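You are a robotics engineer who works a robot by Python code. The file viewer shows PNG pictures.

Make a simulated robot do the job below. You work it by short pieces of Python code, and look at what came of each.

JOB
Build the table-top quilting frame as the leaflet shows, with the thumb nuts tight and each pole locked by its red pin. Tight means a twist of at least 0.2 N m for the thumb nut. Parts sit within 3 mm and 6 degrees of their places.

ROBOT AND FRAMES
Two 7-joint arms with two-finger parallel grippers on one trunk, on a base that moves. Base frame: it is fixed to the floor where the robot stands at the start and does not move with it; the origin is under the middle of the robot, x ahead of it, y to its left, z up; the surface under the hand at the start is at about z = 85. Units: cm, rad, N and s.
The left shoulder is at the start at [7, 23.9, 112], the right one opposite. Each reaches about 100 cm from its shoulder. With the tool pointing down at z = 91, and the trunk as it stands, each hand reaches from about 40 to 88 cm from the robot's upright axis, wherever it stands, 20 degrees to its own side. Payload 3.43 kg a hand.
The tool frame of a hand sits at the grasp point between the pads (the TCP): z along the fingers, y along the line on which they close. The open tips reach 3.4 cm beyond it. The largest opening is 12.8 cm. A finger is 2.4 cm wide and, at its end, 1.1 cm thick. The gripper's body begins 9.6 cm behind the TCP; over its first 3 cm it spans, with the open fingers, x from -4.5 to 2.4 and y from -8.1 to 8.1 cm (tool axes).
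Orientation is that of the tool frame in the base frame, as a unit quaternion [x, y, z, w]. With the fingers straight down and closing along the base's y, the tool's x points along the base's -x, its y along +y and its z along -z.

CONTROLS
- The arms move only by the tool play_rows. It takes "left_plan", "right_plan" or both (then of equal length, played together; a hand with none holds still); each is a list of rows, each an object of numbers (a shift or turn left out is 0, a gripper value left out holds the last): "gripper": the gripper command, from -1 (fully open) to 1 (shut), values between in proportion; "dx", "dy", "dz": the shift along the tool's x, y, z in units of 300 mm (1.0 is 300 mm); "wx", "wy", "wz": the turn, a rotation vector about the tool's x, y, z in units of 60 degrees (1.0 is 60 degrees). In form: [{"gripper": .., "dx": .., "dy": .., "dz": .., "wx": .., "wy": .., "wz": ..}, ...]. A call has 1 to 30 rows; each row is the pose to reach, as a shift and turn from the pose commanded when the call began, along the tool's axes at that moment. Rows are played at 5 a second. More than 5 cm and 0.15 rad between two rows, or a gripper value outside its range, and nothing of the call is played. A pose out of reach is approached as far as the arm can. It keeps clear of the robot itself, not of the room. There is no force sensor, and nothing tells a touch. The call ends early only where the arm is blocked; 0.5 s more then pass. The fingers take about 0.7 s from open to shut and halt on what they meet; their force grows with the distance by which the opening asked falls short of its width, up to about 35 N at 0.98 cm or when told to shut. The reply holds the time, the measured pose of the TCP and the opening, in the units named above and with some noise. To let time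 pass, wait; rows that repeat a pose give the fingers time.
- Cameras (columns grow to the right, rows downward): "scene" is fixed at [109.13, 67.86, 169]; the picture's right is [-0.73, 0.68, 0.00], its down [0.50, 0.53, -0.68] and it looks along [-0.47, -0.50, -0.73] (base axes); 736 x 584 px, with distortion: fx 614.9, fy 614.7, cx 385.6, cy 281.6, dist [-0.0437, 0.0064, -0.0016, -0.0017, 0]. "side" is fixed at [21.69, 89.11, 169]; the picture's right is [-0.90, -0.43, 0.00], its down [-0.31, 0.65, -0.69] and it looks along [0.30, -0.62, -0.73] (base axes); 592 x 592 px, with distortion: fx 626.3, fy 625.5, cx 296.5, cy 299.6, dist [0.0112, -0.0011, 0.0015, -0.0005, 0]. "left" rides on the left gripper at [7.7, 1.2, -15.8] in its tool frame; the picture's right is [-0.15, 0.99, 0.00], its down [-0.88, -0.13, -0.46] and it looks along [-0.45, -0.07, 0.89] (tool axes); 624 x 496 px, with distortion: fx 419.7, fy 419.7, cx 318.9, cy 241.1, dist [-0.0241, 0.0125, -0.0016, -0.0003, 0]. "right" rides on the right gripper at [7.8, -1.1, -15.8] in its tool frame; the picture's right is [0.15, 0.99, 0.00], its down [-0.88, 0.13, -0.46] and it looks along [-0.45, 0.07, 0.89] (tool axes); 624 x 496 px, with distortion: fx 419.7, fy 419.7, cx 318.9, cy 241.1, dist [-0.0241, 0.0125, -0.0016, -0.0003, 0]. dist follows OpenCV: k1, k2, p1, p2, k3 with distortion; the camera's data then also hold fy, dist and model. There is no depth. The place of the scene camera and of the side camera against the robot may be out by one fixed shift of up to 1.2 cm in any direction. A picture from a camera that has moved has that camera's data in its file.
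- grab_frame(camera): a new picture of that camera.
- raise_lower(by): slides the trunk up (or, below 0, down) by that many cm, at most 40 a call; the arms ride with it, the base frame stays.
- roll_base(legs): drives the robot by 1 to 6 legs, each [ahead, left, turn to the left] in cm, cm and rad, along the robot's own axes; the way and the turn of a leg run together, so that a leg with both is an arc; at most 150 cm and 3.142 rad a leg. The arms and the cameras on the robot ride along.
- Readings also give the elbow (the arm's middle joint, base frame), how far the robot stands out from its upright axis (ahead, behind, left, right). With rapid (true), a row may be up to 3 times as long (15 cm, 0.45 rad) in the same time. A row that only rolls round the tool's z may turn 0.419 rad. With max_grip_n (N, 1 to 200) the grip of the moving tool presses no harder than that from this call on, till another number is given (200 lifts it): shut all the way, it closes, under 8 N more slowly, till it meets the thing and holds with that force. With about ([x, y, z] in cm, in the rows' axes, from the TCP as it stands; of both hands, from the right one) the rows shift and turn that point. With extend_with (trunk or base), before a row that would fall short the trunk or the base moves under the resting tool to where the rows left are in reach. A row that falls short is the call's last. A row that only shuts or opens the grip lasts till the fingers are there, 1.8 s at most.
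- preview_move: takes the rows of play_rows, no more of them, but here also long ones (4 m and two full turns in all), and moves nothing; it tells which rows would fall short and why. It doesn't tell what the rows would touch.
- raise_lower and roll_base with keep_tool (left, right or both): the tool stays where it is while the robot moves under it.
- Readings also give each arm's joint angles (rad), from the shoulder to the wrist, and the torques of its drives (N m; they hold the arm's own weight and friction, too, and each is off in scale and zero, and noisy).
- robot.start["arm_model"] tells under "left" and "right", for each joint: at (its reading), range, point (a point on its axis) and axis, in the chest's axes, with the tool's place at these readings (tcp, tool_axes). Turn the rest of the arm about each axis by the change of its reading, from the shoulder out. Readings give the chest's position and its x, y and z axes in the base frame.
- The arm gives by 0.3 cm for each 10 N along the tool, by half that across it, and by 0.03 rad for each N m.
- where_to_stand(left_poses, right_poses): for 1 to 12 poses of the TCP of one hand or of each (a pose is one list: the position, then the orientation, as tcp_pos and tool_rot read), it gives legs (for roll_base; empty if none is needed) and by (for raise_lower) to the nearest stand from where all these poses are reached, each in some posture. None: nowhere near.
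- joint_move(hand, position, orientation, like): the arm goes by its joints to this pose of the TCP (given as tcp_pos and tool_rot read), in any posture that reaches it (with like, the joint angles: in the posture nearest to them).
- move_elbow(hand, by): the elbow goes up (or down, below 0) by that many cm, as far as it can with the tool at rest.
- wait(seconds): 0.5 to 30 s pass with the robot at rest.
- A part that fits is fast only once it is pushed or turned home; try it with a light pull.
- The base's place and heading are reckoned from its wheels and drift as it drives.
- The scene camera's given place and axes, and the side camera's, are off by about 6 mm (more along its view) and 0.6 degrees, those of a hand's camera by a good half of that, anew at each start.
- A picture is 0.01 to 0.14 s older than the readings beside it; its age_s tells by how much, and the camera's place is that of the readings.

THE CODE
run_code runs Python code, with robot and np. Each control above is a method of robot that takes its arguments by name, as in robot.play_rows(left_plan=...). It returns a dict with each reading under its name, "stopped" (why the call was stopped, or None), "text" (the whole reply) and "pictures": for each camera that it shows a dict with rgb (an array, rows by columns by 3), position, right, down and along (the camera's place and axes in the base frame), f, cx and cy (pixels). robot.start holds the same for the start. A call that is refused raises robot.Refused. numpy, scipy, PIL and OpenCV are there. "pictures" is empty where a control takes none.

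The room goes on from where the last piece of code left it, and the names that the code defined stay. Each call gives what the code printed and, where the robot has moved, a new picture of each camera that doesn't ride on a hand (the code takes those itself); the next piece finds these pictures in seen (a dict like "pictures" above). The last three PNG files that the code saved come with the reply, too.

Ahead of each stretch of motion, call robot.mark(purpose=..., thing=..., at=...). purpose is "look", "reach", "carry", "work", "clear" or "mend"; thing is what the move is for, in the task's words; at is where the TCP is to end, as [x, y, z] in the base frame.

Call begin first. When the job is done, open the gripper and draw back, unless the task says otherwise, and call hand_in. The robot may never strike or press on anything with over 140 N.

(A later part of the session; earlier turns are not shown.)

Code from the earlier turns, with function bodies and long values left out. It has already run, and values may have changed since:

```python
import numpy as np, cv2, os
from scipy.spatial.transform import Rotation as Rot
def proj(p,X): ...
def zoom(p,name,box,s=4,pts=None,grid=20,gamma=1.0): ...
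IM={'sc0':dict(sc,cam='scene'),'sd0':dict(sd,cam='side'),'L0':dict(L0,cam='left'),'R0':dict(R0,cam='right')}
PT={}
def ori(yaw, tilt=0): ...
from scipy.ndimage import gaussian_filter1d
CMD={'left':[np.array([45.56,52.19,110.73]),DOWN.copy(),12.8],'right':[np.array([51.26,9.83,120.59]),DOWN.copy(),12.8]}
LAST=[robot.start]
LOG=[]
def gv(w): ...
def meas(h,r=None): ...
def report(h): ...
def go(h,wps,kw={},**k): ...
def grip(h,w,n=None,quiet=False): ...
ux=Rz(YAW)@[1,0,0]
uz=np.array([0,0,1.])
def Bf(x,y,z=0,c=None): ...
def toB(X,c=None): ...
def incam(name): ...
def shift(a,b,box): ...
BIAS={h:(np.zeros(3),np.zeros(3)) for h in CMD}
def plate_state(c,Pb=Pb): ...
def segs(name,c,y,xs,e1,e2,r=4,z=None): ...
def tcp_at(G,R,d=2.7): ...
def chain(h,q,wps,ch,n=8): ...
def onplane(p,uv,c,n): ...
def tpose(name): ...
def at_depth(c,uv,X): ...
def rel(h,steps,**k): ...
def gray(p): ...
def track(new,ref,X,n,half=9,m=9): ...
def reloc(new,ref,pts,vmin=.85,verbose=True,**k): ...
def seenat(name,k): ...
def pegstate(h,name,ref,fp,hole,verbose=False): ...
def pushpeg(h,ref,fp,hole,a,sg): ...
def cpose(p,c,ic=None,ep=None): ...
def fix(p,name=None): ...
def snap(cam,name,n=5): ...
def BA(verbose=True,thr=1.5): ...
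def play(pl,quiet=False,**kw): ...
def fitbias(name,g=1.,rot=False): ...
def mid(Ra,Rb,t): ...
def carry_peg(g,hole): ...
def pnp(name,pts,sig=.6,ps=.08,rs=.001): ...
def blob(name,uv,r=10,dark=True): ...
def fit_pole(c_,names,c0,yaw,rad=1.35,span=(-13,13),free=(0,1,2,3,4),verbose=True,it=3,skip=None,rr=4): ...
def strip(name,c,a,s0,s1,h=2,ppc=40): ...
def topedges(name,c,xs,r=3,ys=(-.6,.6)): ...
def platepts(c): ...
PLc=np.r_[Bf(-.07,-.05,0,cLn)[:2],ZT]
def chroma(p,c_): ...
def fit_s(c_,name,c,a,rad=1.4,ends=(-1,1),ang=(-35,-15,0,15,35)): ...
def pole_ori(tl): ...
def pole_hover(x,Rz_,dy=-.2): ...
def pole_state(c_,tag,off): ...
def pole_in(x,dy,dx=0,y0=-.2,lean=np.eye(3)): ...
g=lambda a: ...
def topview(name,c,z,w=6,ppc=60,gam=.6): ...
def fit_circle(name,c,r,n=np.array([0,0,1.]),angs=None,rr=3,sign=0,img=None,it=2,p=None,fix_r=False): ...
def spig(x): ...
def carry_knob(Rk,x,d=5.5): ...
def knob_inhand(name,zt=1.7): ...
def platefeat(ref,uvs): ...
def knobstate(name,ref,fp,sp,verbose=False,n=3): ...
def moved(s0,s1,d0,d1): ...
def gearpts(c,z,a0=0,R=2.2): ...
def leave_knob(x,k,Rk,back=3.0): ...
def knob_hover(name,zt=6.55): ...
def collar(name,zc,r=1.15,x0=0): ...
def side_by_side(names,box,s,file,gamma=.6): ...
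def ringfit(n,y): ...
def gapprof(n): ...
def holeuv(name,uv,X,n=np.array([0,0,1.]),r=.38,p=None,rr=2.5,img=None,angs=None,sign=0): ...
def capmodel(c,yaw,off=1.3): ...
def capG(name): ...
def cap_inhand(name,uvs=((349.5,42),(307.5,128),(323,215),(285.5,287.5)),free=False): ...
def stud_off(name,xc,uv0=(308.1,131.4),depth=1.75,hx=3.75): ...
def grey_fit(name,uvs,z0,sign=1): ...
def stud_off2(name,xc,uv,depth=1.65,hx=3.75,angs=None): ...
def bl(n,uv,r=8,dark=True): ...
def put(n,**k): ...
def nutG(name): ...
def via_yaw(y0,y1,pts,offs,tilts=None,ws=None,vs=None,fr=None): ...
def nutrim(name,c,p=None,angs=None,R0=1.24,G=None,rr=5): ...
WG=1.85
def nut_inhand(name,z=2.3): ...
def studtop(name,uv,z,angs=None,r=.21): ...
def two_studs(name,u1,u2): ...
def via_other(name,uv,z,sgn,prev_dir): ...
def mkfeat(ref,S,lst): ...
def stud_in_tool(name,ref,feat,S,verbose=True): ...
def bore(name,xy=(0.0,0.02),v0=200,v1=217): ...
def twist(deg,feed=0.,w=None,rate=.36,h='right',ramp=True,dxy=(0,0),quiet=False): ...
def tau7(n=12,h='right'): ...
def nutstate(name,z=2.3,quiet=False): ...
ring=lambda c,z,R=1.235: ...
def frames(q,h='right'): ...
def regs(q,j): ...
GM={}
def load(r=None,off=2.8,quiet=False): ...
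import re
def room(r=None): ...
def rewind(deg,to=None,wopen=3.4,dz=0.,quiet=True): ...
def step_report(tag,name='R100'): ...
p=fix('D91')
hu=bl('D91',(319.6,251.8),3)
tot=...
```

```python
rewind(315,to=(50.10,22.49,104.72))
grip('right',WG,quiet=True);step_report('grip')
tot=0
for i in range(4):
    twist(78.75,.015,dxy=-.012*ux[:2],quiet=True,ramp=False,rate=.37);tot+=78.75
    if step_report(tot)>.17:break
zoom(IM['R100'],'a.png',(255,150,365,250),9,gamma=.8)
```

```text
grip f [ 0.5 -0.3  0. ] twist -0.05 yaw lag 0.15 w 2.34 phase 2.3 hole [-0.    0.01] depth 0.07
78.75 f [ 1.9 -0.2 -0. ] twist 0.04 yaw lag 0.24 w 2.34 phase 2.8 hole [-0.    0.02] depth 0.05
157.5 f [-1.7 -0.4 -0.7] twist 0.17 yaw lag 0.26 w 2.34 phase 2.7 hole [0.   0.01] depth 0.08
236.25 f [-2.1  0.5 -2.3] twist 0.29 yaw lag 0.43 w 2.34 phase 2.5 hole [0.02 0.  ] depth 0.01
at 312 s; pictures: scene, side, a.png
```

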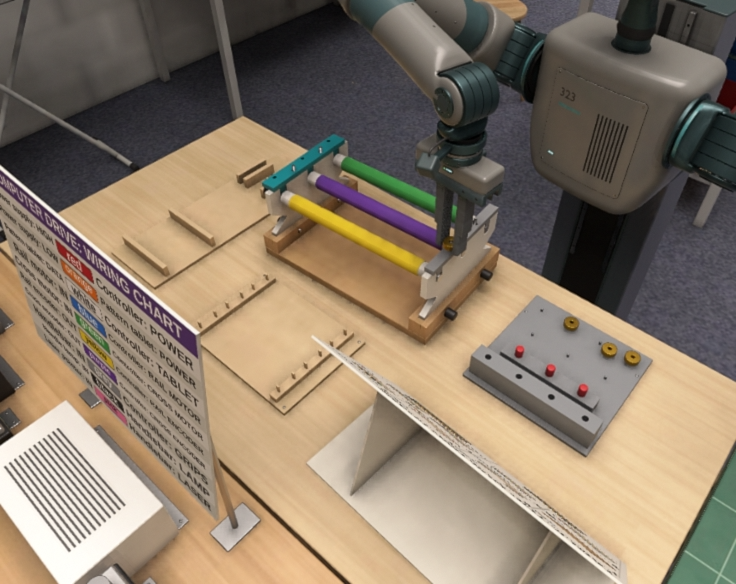

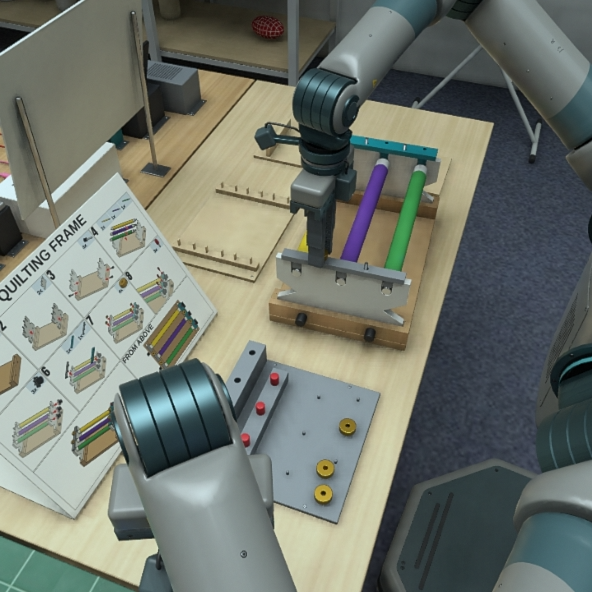

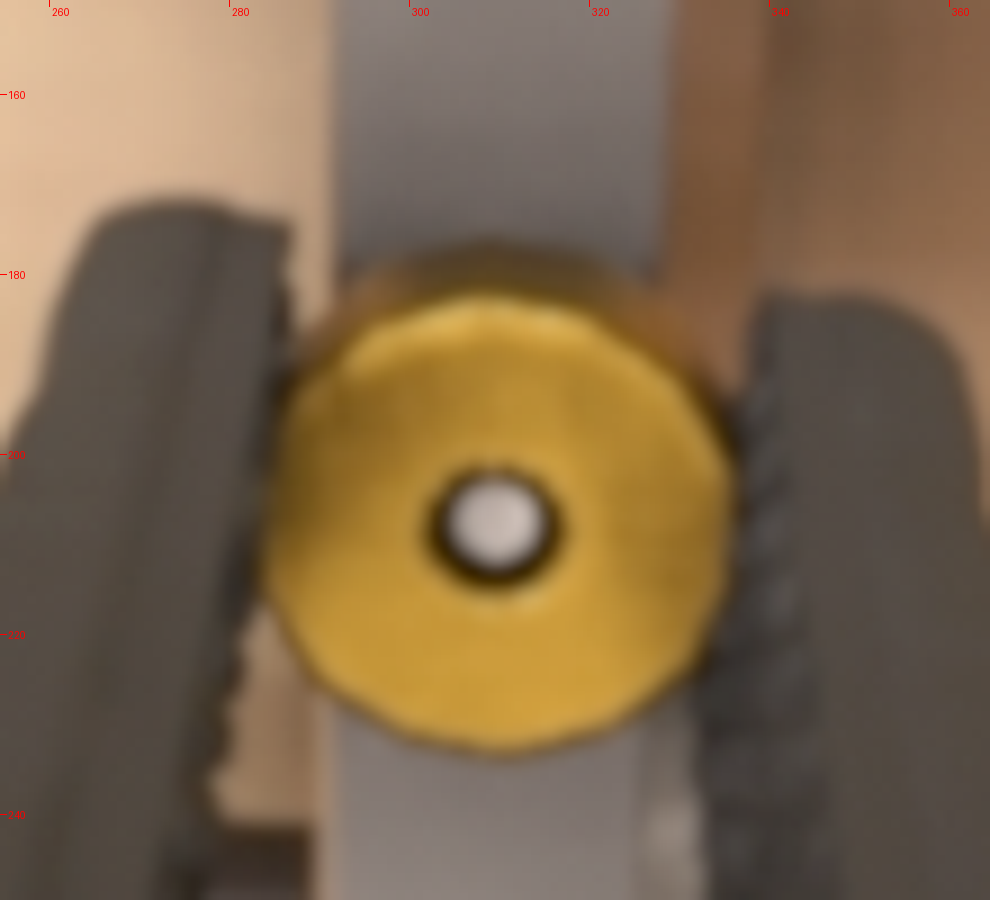

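```python
for i in range(2):
    twist(39,.0,quiet=True,ramp=False,rate=.25);tot+=39
    if step_report(tot)>.38:break
print(room())
snap('side','D92',4);print('cap',shift('D84','D92',(350,255,412,290)),'base',shift('D84','D92',(270,305,410,350)))
```

```text
275.25 f [ 1.6 -0.5 -1.7] twist 0.29 yaw lag 0.42 w 2.48 phase -11.8 hole [0.12 0.01] depth 0.01
314.25 f [ 1.8 -0.2  0.4] twist 0.27 yaw lag 0.47 w 2.43 phase 1.0 hole [0.02 0.01] depth 0.01
[  50.02 -339.99]
cap (array([-0.12,  0.62]), 0.967) base (array([0., 0.]), 0.996)
at 315 s; pictures: scene, side
```

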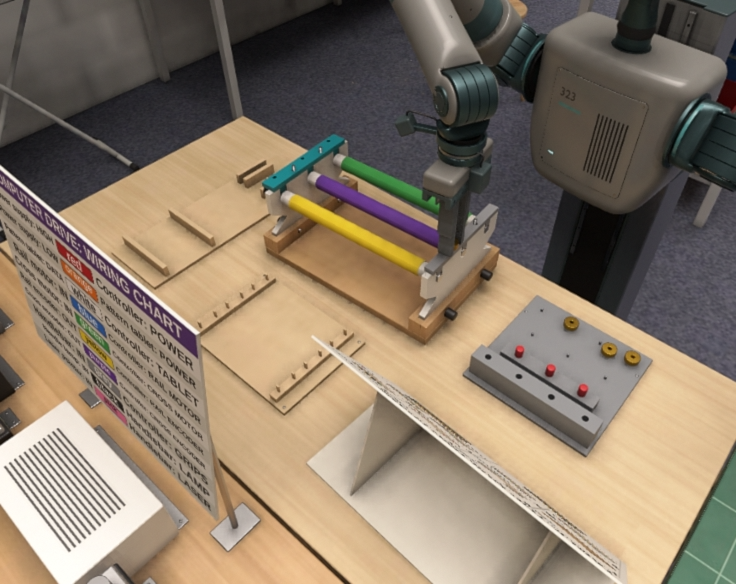

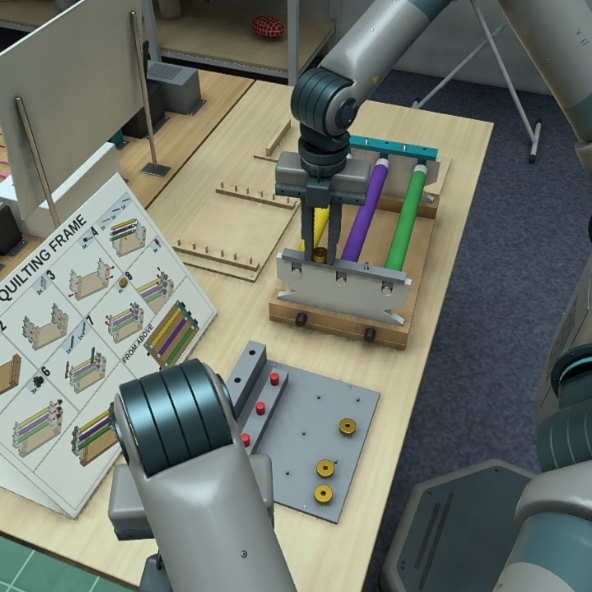

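```python
grip('right',0,quiet=True);step_report('full grip')
twist(44,.0,quiet=True,ramp=False,rate=.2);step_report(44)
print(room())
snap('side','D92',4);print('cap',shift('D84','D92',(350,255,412,290)),'base',shift('D84','D92',(270,305,410,350)))
```

```text
full grip f [-1.1  0.  -0.8] twist 0.14 yaw lag 0.06 w 2.43 phase 1.1 hole [0.02 0.01] depth 0.02
44 f [ 0.5 -1.3  2.9] twist 0.29 yaw lag 0.41 w 2.5 phase 11.4 hole [0.   0.01] depth 0.03
[  10.03 -359.99]
cap (array([0.25, 0.62]), 0.961) base (array([0.12, 0.  ]), 0.994)
at 317 s; pictures: scene, side
```

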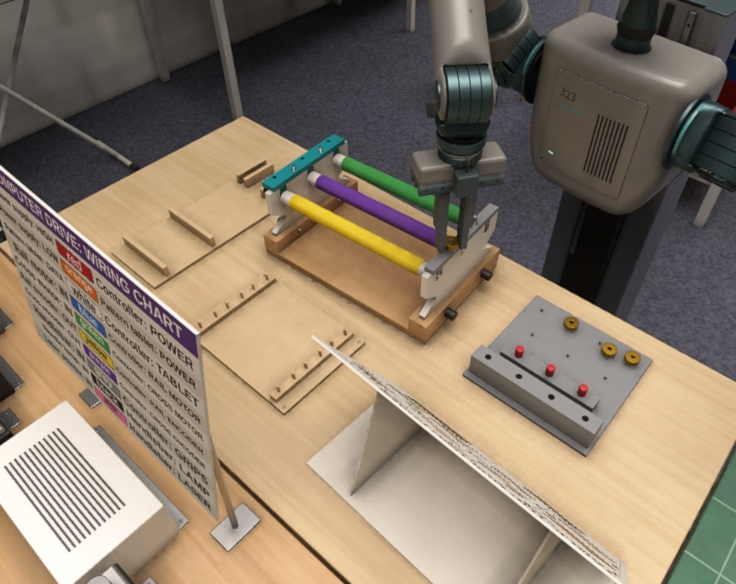

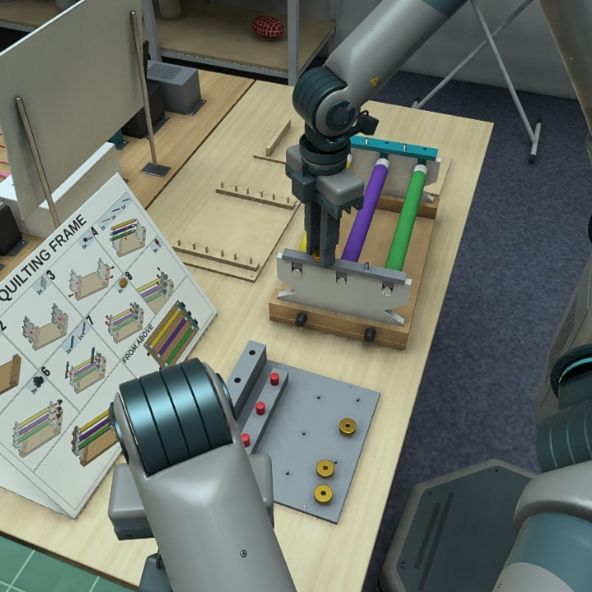

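```python
import linecache
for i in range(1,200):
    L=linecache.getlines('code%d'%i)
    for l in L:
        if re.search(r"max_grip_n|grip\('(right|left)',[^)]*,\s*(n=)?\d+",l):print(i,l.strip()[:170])
print(LAST[0]['text'][-700:])
print([(round(r['right_joint torques'][6],2),r['right_width']) for c,r in LOG[-10:]])
print(GM[6])
```

```text
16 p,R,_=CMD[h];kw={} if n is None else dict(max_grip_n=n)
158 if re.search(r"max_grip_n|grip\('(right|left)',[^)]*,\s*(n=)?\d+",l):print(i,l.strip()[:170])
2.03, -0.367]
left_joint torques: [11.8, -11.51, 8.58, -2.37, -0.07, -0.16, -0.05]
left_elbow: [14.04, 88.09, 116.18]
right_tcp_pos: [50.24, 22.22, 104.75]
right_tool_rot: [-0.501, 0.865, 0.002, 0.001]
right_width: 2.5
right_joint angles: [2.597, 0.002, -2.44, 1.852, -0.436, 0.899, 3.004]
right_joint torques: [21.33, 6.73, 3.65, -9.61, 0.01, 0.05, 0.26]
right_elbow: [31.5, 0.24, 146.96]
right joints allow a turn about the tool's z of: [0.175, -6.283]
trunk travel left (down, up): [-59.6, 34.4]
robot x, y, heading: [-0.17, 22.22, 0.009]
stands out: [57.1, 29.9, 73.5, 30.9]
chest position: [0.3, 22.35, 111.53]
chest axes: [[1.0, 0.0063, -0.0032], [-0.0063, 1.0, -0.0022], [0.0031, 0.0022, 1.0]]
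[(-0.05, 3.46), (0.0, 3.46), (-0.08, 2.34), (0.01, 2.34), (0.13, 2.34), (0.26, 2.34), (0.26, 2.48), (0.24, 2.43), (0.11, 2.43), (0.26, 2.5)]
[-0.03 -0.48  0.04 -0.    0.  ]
at 317 s; pictures: none, as the robot has not moved
```

```python
YW={'right':None}
def planz(wps,y0,v=20.,w=1.45,blend=1.4,acc=45.,vend=1.5):
    """tool straight down; waypoints (cmd pos, yaw deg, width, speed)"""
    p0,_,w0=CMD['right'];Ps=[np.r_[p0,np.radians(y0)]];Ws=[w0];Vs=[]
    for wp in wps:
        Ps.append(np.r_[wp[0],np.radians(wp[1])]);Ws.append(wp[2] if len(wp)>2 and wp[2] is not None else Ws[-1]);Vs.append(wp[3] if len(wp)>3 else v)
    Ps=np.array(Ps);D=np.diff(Ps,axis=0);L=np.maximum(np.maximum(np.linalg.norm(D[:,:3],axis=1),np.abs(D[:,3])*20/w),1e-3)
    s=np.r_[0,np.cumsum(L)];N=max(200,int(s[-1]*20));ss=np.linspace(0,s[-1],N);ds=ss[1]
    Pp=np.stack([np.interp(ss,s,Ps[:,k]) for k in range(4)],1)
    if blend>0 and len(wps)>1:
        n=N-1;E=np.r_[2*Pp[0]-Pp[n:0:-1],Pp,2*Pp[-1]-Pp[-2::-1]];Pp=gaussian_filter1d(E,min(blend/ds,n/4),axis=0,mode='nearest')[n:2*n+1]
    Wd=np.interp(ss,s,Ws);V=np.array(Vs,float)[np.clip(np.searchsorted(s,ss,'right')-1,0,len(Vs)-1)];V[0]=min(V[0],3);V[-1]=min(V[-1],vend)
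    for i in range(1,N):V[i]=min(V[i],np.sqrt(V[i-1]**2+2*acc*ds))
    for i in range(N-2,-1,-1):V[i]=min(V[i],np.sqrt(V[i+1]**2+2*acc*.7*ds))
    t=np.r_[0,np.cumsum(ds/((V[1:]+V[:-1])/2))];n=max(1,int(np.ceil(t[-1]/.2)));tt=np.linspace(0,t[-1],n+1)[1:]
    out=np.stack([np.interp(tt,t,Pp[:,k]) for k in range(4)]+[np.interp(tt,t,Wd)],1);out[-1]=np.r_[Ps[-1],Ws[-1]];out[:,3]=np.degrees(out[:,3]);return out
def playz(P,y0,quiet=False):
    k=int(np.ceil(len(P)/30));cuts=np.linspace(0,len(P),k+1).round().astype(int)
    for a,b in zip(cuts[:-1],cuts[1:]):
        p0,R0,_=CMD['right'];assert Rot.from_matrix(R0.T@ori(y0)).magnitude()<2e-3
        RW=[]
        for x in P[a:b]:
            d=R0.T@(x[:3]-p0)/30;RW.append(dict(gripper=gv(x[4]),dx=float(d[0]),dy=float(d[1]),dz=float(d[2]),wz=float((y0-x[3])/60)))
        pv=robot.preview_move(right_plan=RW)
        if 'every row is in reach' not in pv['text']:raise RuntimeError(pv['text'])
        r=robot.play_rows(right_plan=RW);LAST[0]=r;y0=x[3];CMD['right']=[x[:3].copy(),ori(y0),float(x[4])];YW['right']=y0
        LOG.append(({h_:list(CMD[h_]) for h_ in CMD},{k_:v_ for k_,v_ in r.items() if k_!='pictures'}))
        if r['stopped']:print('STOPPED',r['stopped']);print(r['text']);raise RuntimeError('stopped')
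    if not quiet:report('right')
def yaw_now(near):
    R=CMD['right'][1];y=np.degrees(np.arctan2(-R[1,0],-R[0,0]));return y+360*np.round((near-y)/360)
def C(pt,off):return np.array(pt,float)+[0,0,off]-BIAS['right'][0]
y=yaw_now(-300);print(y,Rot.from_matrix(CMD['right'][1].T@ori(y)).magnitude())
robot.mark(purpose='clear',thing='first thumb nut',at=(CMD['right'][0]+[0,0,3]).tolist())
grip('right',3.5,quiet=True)
BIAS['right']=(np.array([.27,-.42,-.05]),np.zeros(3));p0=CMD['right'][0];n=PT['n2'];yN=-10
P=planz([(p0+[0,0,3],y+15,3.6,10),(np.array([44,31,107.]),y+(yN-y)*.45,3.8),(C(n+[0,-1,11],2.3),yN-20,3.8),(C(n+[0,0,7],2.3),yN),(C(n+[0,0,4.5],2.3),yN,3.8,10)],y)
print(P.round(1))
robot.mark(purpose='reach',thing='second thumb nut',at=(n+[0,0,2.3]).tolist())
playz(P,y)
snap('right','R101',6)
zoom(IM['R101'],'a.png',(0,0,624,496),2,gamma=.8)
snap('side','D93',8);snap('scene','S93',8);zoom(IM['S93'],'b.png',(410,195,510,295),9)
```

```text
-300.25 1.6164784778440697e-17
[[  50.1   22.5  105.8 -294.5    3.5]
 [  50.    22.6  107.1 -286.6    3.6]
 [  49.6   23.2  107.6 -276.1    3.6]
 [  48.8   24.3  107.5 -260.5    3.6]
 [  47.9   25.5  107.4 -244.6    3.7]
 [  47.1   26.7  107.3 -228.6    3.7]
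 [  46.3   27.8  107.3 -212.7    3.7]
 [  45.4   29.   107.2 -196.7    3.8]
 [  44.6   30.2  107.1 -180.7    3.8]
 [  43.8   31.3  106.7 -164.8    3.8]
 [  42.9   32.3  106.  -148.8    3.8]
 [  42.1   33.2  105.2 -132.9    3.8]
 [  41.3   34.2  104.4 -116.9    3.8]
 [  40.5   35.2  103.7 -101.     3.8]
 [  39.7   36.1  102.9  -85.     3.8]
 [  38.9   37.1  102.1  -69.     3.8]
 [  38.1   38.1  101.3  -53.1    3.8]
 [  37.3   39.   100.5  -37.1    3.8]
 [  36.9   39.9   98.5  -21.9    3.8]
 [  36.9   40.3   96.3  -12.8    3.8]
 [  36.9   40.5   94.6  -10.3    3.8]
 [  36.9   40.5   93.7  -10.     3.8]]
Traceback (most recent call last):
  File "code159", line 40, in <module>
    playz(P,y)
    ~~~~~^^^^^
  File "code159", line 26, in playz
    r=robot.play_rows(right_plan=RW);LAST[0]=r;y0=x[3];CMD['right']=[x[:3].copy(),ori(y0),float(x[4])];YW['right']=y0
Refused: row 3 steps farther than a row can; nothing moved
at 318 s; pictures: scene, side
```

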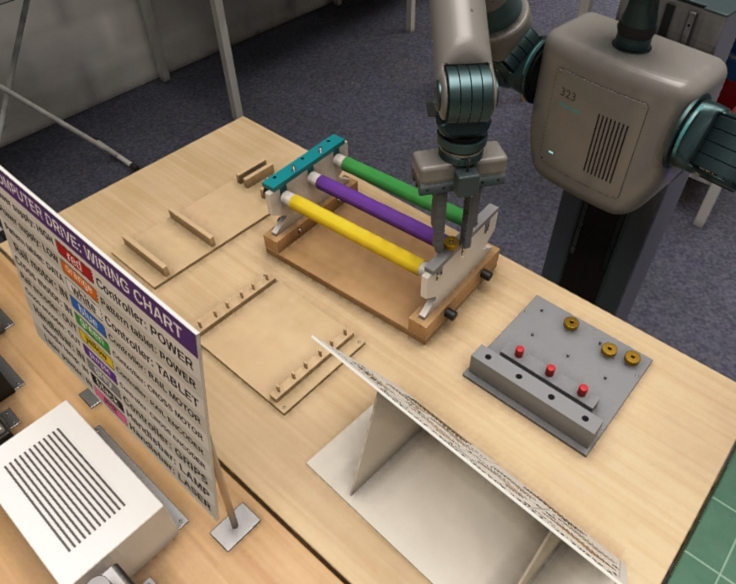

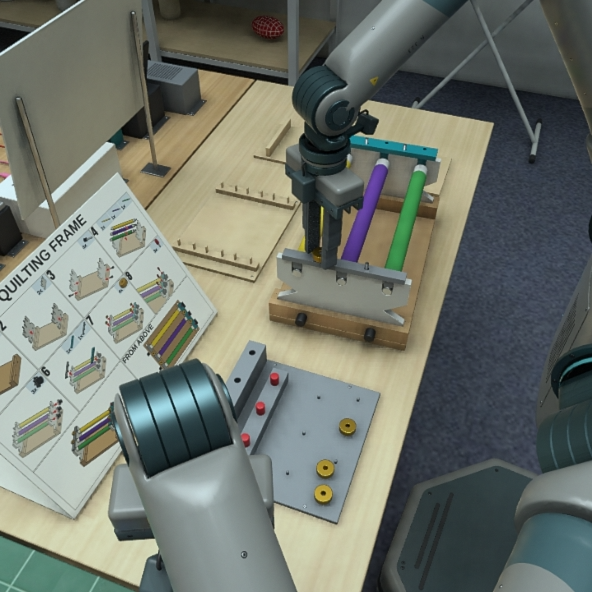

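```python
yN=-105
P=planz([(p0+[0,0,3],y+15,3.6,10),(np.array([44,31,107.]),y+(yN-y)*.48,3.8),(C(n+[0,-1,11],2.3),yN-20,3.8),(C(n+[0,0,7],2.3),yN),(C(n+[0,0,4.5],2.3),yN,3.8,10)],y,w=.71)
print(len(P),np.abs(np.diff(P[:,3])).max())
playz(P,y)
snap('right','R101',6)
zoom(IM['R101'],'a.png',(0,0,624,496),2,gamma=.8)
snap('side','D93',8);snap('scene','S93',8);zoom(IM['S93'],'b.png',(410,195,510,295),9)
def nut_hover(name,uv=(309,179),z=6.7):
    p=incam(name);c=onplane(p,np.array([bl(name,uv,12)]),np.array([0,0,z]),uz)[0]
    c,r,ph,e=nutrim(name,c,p=p);o=p['position'];c2=o+(c-o)*1.22/r
    print(name,'centre',c,'apothem',r,'phase',ph,e,'scaled',c2);return c,c2,ph
c,c2,ph=nut_hover('R101')
```

```text
29 8.022627324931847
right t 324.6 cmd [36.94 40.48 93.7 ] meas-cmd [ 0.12 -0.2   0.04] rot err deg [0.02 0.16 0.05] w 3.81 q [ 2.01 -0.18 -1.77  1.85 -1.21  1.19  0.61] tau [20.89  7.01  8.54 -4.53  0.04 -0.13 -0.05] elbow [44.78, 9.15, 128.96] chest [0.45, 22.28, 111.5]
R101 centre [-0.09 -0.08  6.7 ] apothem 1.208 phase 5.2 0.0052 scaled [-0.16 -0.07  6.92]
at 325 s; pictures: scene, side, a.png, b.png
```

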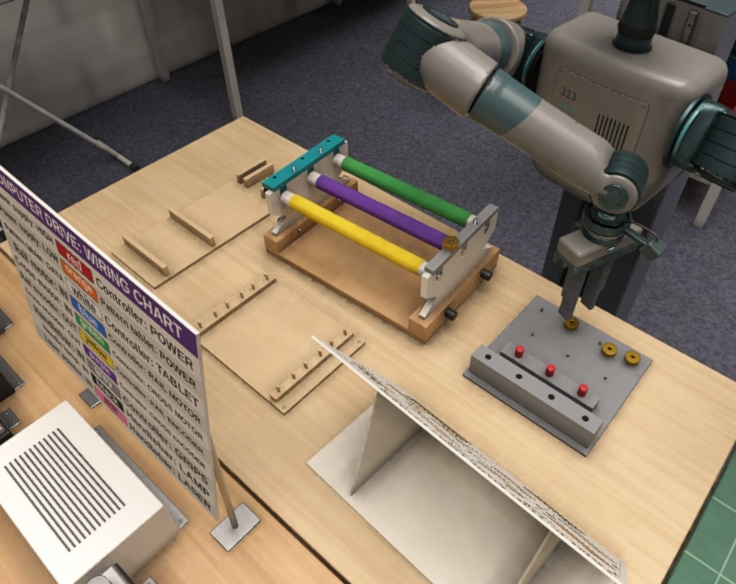

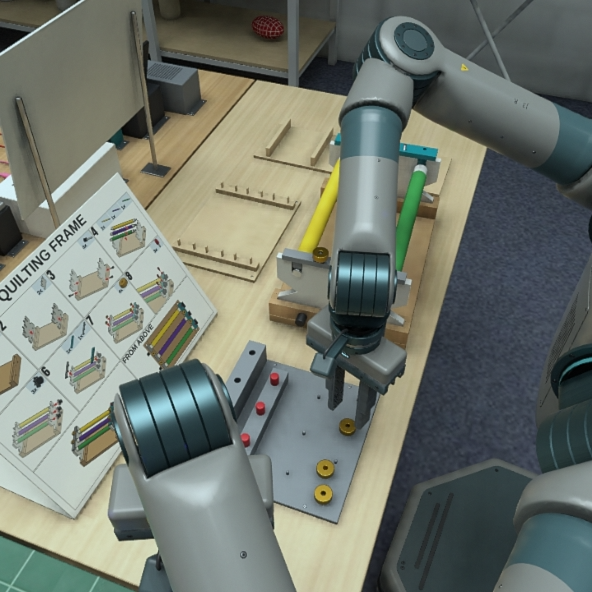

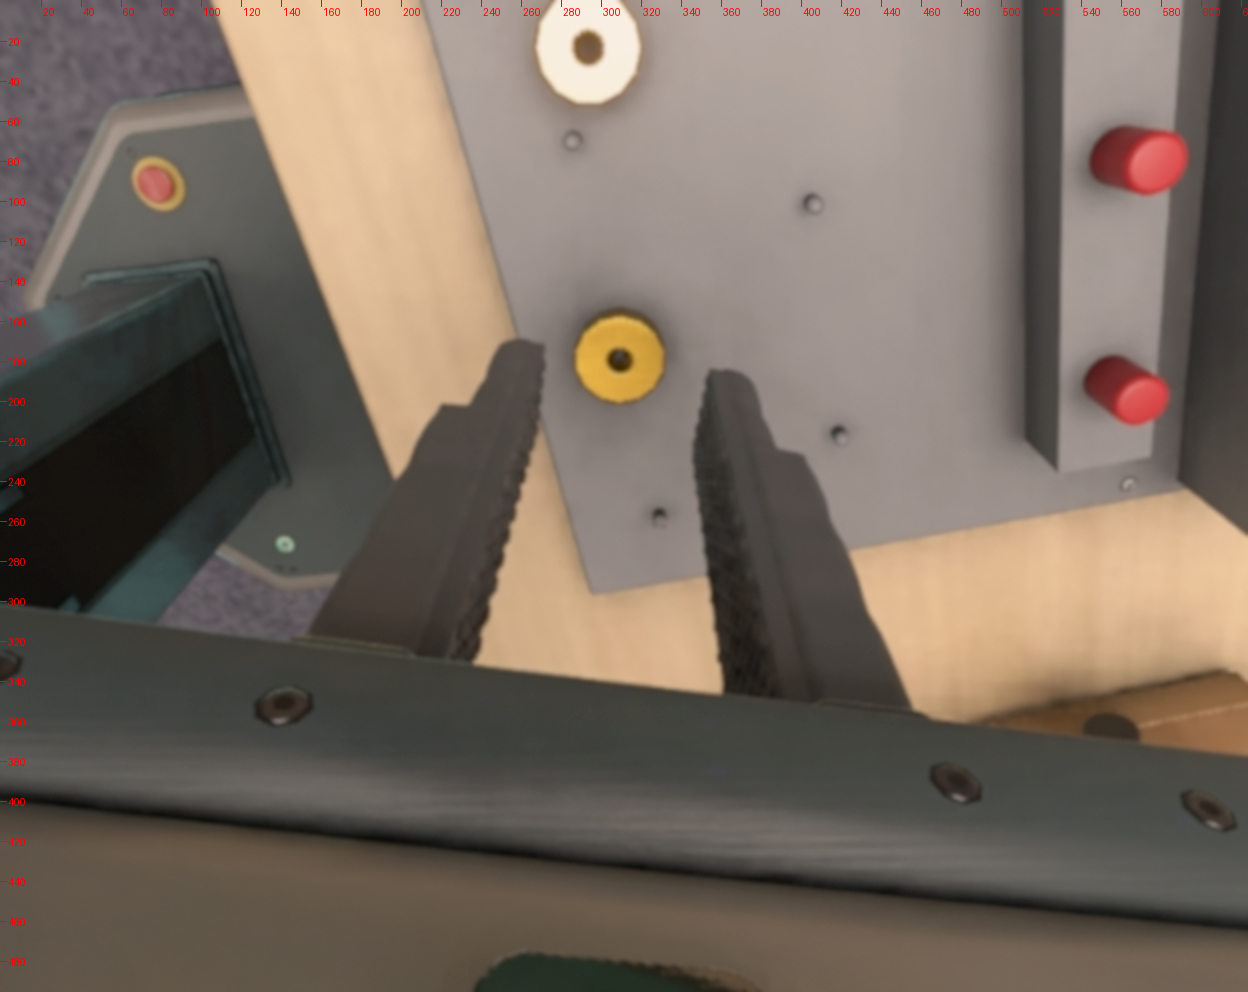

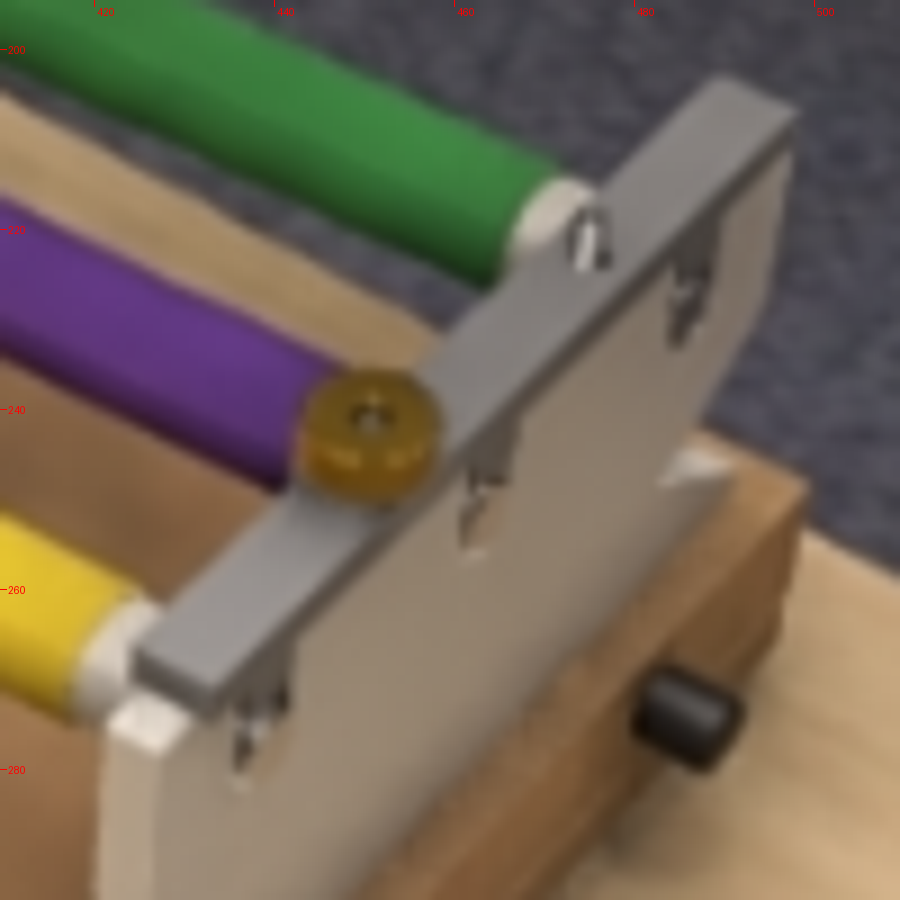

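```python
p0,R0,_=CMD['right'];d=R0@np.array([-.12,-.08,4.42]);R1=ori(-106.7)
go('right',[(p0+d*.55,R1,3.6,8),(p0+d,R1,3.4,5)],blend=.5,kw=dict(quiet=True))
grip('right',0)
snap('right','R102',6);nc=nut_inhand('R102',2.37);nutstate('R102',2.37)
zoom(IM['R102'],'b.png',(255,150,365,250),9,gamma=.9)
```

```text
right t 327.4 cmd [36.83 40.38 89.28] meas-cmd [ 0.19 -0.4   0.01] rot err deg [ 0.23 -0.12  0.28] w 2.33 q [ 1.96 -0.2  -1.85  1.88 -1.29  1.13  0.69] tau [21.16  7.02  8.97 -3.74 -0.05 -0.12 -0.11] elbow [45.45, 9.9, 126.6] chest [0.45, 22.28, 111.5]
R102 rim centre [0.15 0.02 2.37] apothem 1.219 phase 3.5 err 0.004 | hole [0.15 0.01 2.37] 0.358 | scaled [0.15 0.02 2.38] [0.15 0.01 2.38]
R102 phase 3.1 3.6 apothem 1.225 1.219 err 0.0026 0.0046 centre [0.15 0.02] hole [0.16 0.01] 0.358 stud below nut top 0.76 (np.float64(202.9), 3.13, -10.8)
at 327 s; pictures: scene, side, b.png
```

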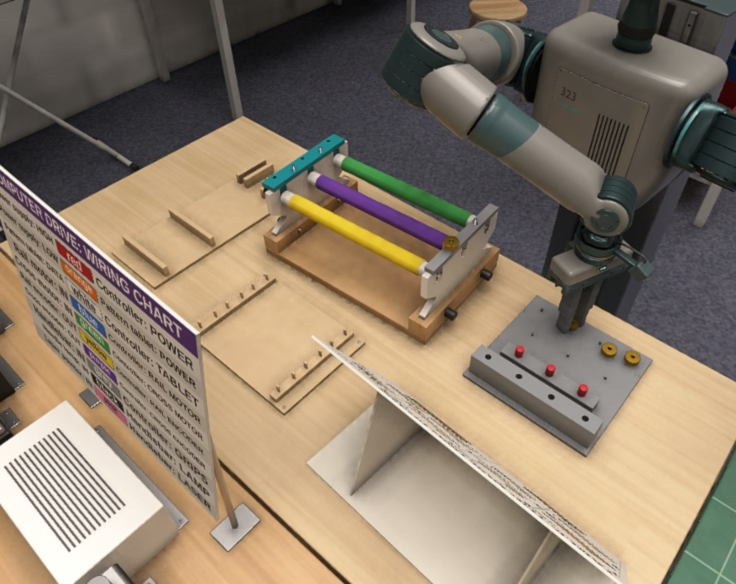

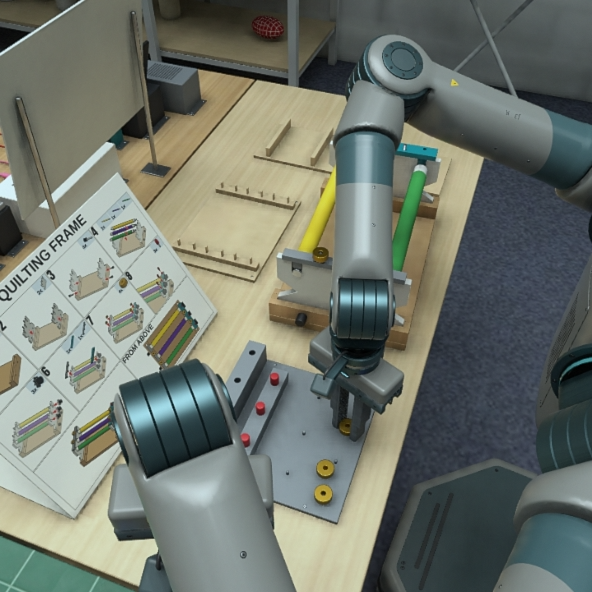

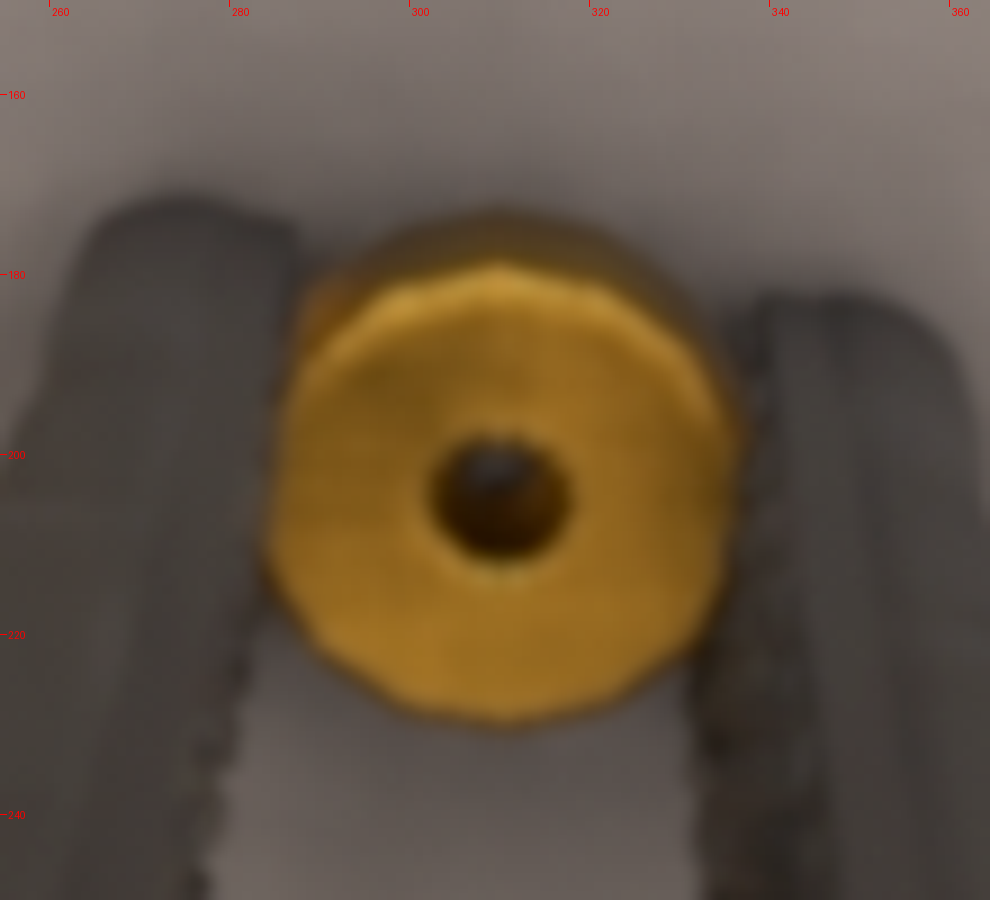

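```python
Nb=np.array([.15,.02,3.8]);y=-106.7;y1=77
tgt=np.array([42.71,21.29,0])-ori(y1)@[Nb[0]-.03,0,0]
p0=CMD['right'][0]
P=planz([(p0+[0,0,2.5],y,0,7),(np.array([37.5,38,103.]),y+(y1-y)*.35),(np.r_[tgt[:2]+[-1.5,4],111.5],y+(y1-y)*.88),(np.r_[tgt[:2],111.5],y1),(np.r_[tgt[:2],110.2],y1,0,8)],y,w=.71)
print(len(P),np.abs(np.diff(P[:,3])).max())
robot.mark(purpose='carry',thing='second thumb nut',at=np.r_[tgt[:2],105.0].tolist())
playz(P,y);print(room())
snap('right','R103',6);nutstate('R103',2.37)
zoom(IM['R103'],'a.png',(0,0,624,496),2,gamma=.8)
zoom(IM['R103'],'b.png',(280,140,345,205),12,gamma=.9,grid=10)
```

```text
27 8.052594539696116
right t 333.3 cmd [ 42.74  21.41 110.2 ] meas-cmd [ 0.31 -0.21 -0.01] rot err deg [-0.07  0.09 -0.24] w 2.33 q [ 1.86  0.29 -1.24  1.99 -1.14  1.81 -2.68] tau [23.44  1.79  8.77 -3.89 -0.12 -0.18  0.04] elbow [47.02, -11.2, 124.23] chest [0.35, 22.1, 111.67]
[359.99 -20.  ]
R103 phase 3.6 4.0 apothem 1.216 1.204 err 0.0064 0.0061 centre [0.14 0.02] hole [0.14 0.01] 0.367 stud below nut top 0.91 (np.float64(202.1), 3.28, -46.6)
at 333 s; pictures: scene, side, a.png, b.png
```

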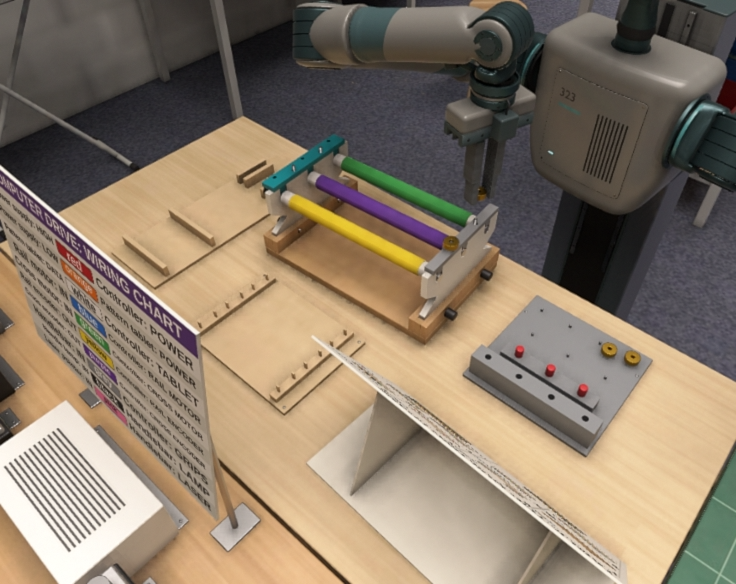

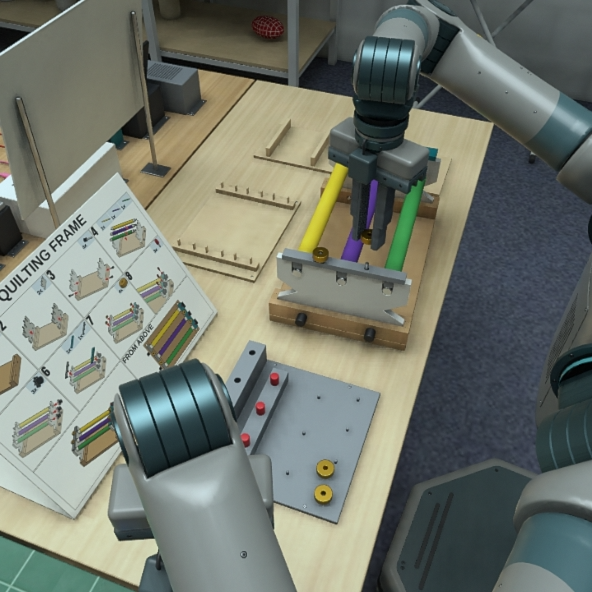

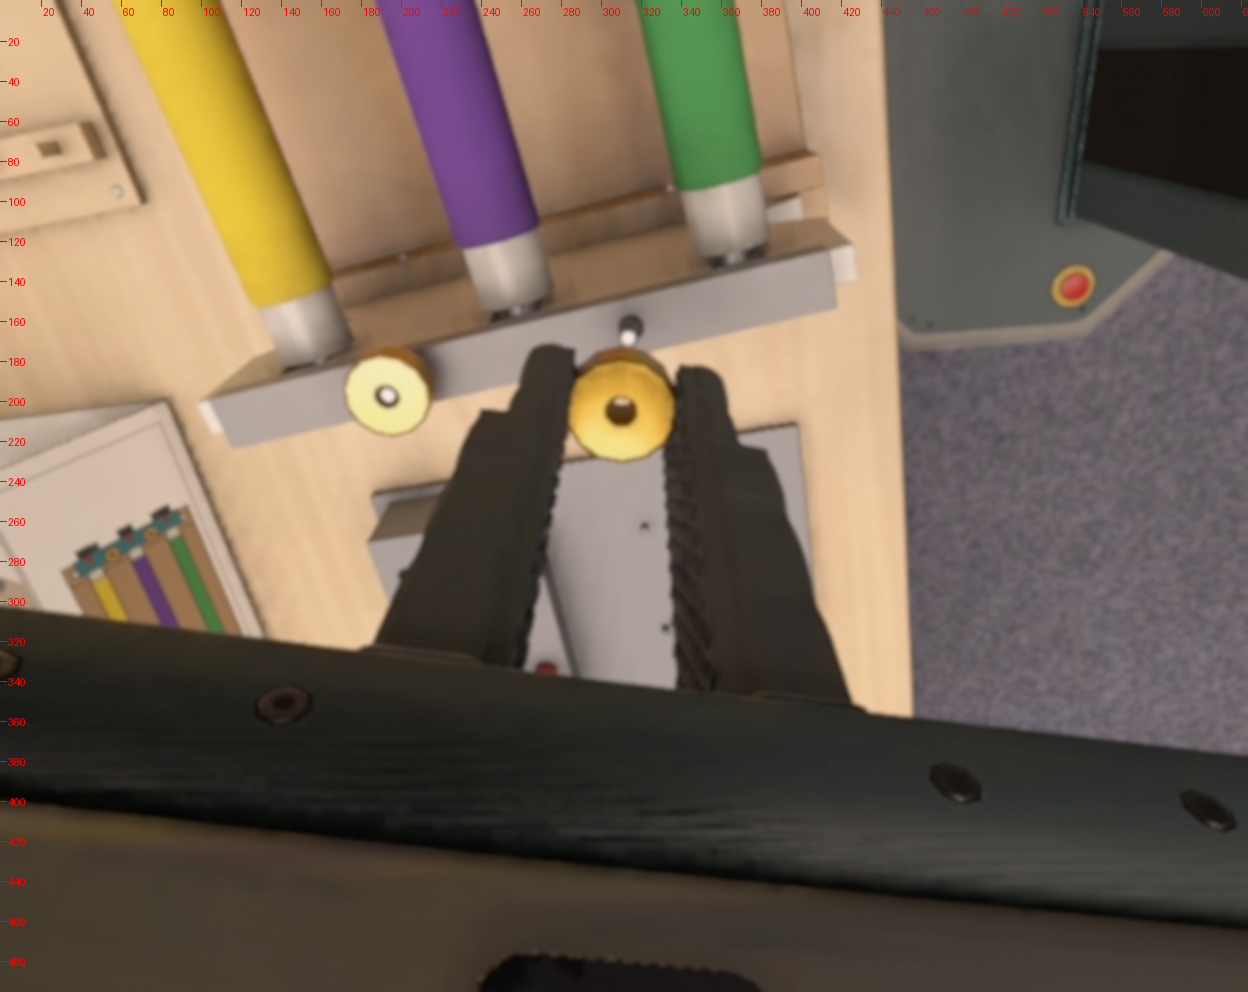

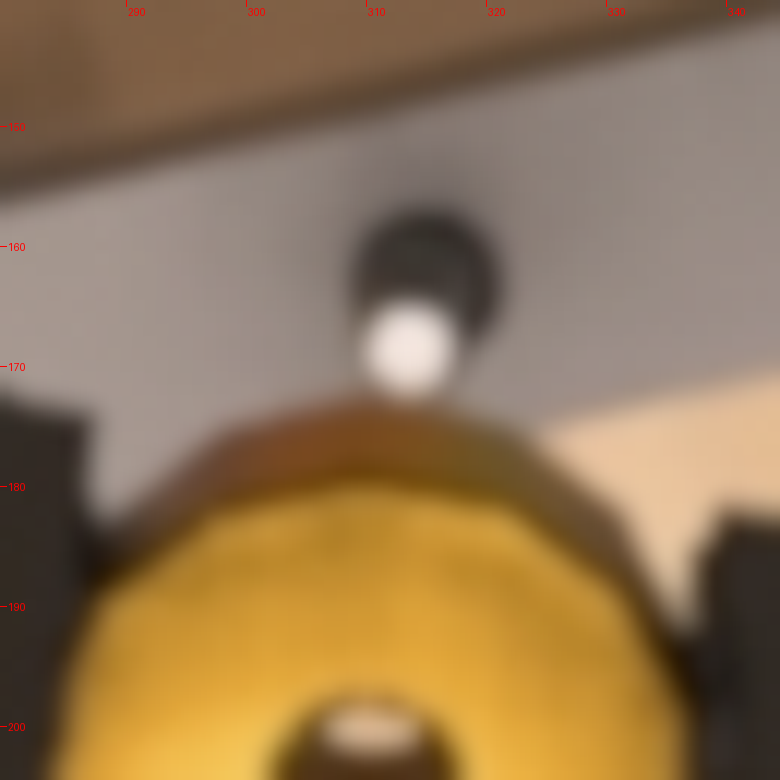

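```python
u1,r,e=studtop('R103',(313.5,168.5),8.2);print(u1,r,e)
u2,r,e=studtop('R103',(193.5,196.5),8.2);print(u2,r,e)
X,dn=two_studs('R103',u1,u2);t=tpose('R103');print(X,dn)
Xw=t[0]+X@t[1].T;print('dir',np.degrees(np.arctan2(*(Xw[1]-Xw[0])[1::-1])),'stud world',Xw[0])
Nb=np.array([.145,.02,3.8]);off=toB(t[1]@(X[0]-Nb),np.zeros(3));print('world offset nut->stud',off)
S2=Xw[0]
f2=mkfeat('R103',S2,[(u2,0),((193,196),0),((414,124),-1.1),((417,152),-1.1),((424,121),-2.1),((100,200),-2.1),((106,215),-2.1),((115,222),-1.1),((104,201),-1.1)])
```

```text
[313.71 168.51] 0.205 0.007
[193.35 197.46] 0.206 0.005
[[ 0.16  0.12  8.09]
 [-2.7  -6.81  8.06]] [-0. -0.  1.]
dir 9.30741157141609 stud world [ 42.98  20.84 102.12]
world offset nut->stud [-0.11  0.03 -4.29]
at 333 s; pictures: none, as the robot has not moved
```

```python
rel('right',[(-.11,.03,-2.2,6),(-.11,.03,-4.2,4)],kw=dict(quiet=True))
snap('right','R104',6)
c=stud_in_tool('R104','R103',f2,S2)
u2,r,e=studtop('R104',proj(fix('R104'),f2[0][0][None])[0],c[2]);p=incam('R104');print('via other stud',onplane(p,u2[None],np.array([0,0,c[2]-.03]),uz)[0]+X[0]-X[1])
```

```text
reloc R104 5 pts; corr [0.05 0.07 0.11] [-0.01  0.01 -0.02] res [[0.0, 0.0], [0.0, 0.0], [0.1, 0.3], [-0.0, -0.2], [-0.2, -0.1]]
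R104 stud in tool [ 0.2  -0.11  4.  ] world offset nut->stud [ 0.1 -0.1 -0.2] fit-cmd [ 0.3  -0.34  0.12] tilt [-0.16 -0.17]
via other stud [ 0.25 -0.12  4.  ]
at 335 s; pictures: scene, side
```

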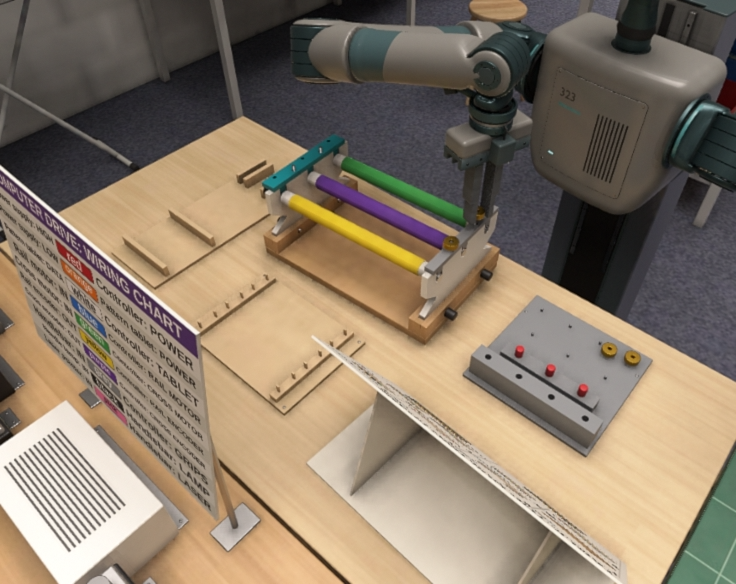

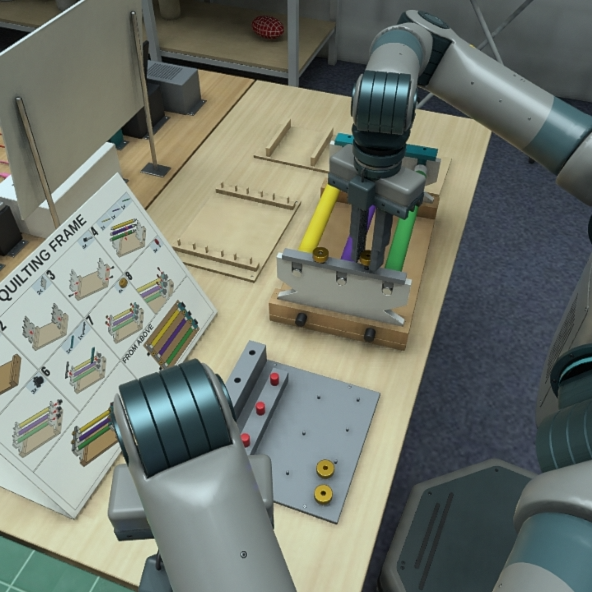

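```python
robot.mark(purpose='work',thing='second thumb nut',at=(CMD['right'][0]+[0,0,-1.5]).tolist())
rel('right',[(.09,-.1,-.25,1.5),(.09,-.1,-1.12,1.3)])
load();snap('right','R105',6)
c=stud_in_tool('R105','R104',f2,S2,False);nutstate('R105',2.37)
zoom(IM['R105'],'a.png',(255,150,365,250),9,gamma=.8)
```

```text
right t 336.0 cmd [ 42.73  21.33 104.88] meas-cmd [ 0.31 -0.1   0.18] rot err deg [-0.14  0.18  0.25] w 2.33 q [ 1.78  0.3  -1.3   2.06 -1.23  1.76 -2.67] tau [22.47  1.27  8.34 -2.6   0.03 -0.16  0.05] elbow [47.73, -11.41, 121.49] chest [0.33, 22.09, 111.7]
hand pushes with (frame axes) N [-0.3 -0.2 -2.6] twist 0.08
R105 stud in tool [0.13 0.   2.95] world offset nut->stud [0.02 0.01 0.85] fit-cmd [ 0.29 -0.36  0.19] tilt [-0.15 -0.2 ]
R105 phase 3.0 3.6 apothem 1.226 1.198 err 0.0054 0.008 centre [0.15 0.03] hole [0.14 0.01] 0.36 stud below nut top 0.48 (np.float64(205.4), 2.85, -42.4)
at 336 s; pictures: scene, side, a.png
```

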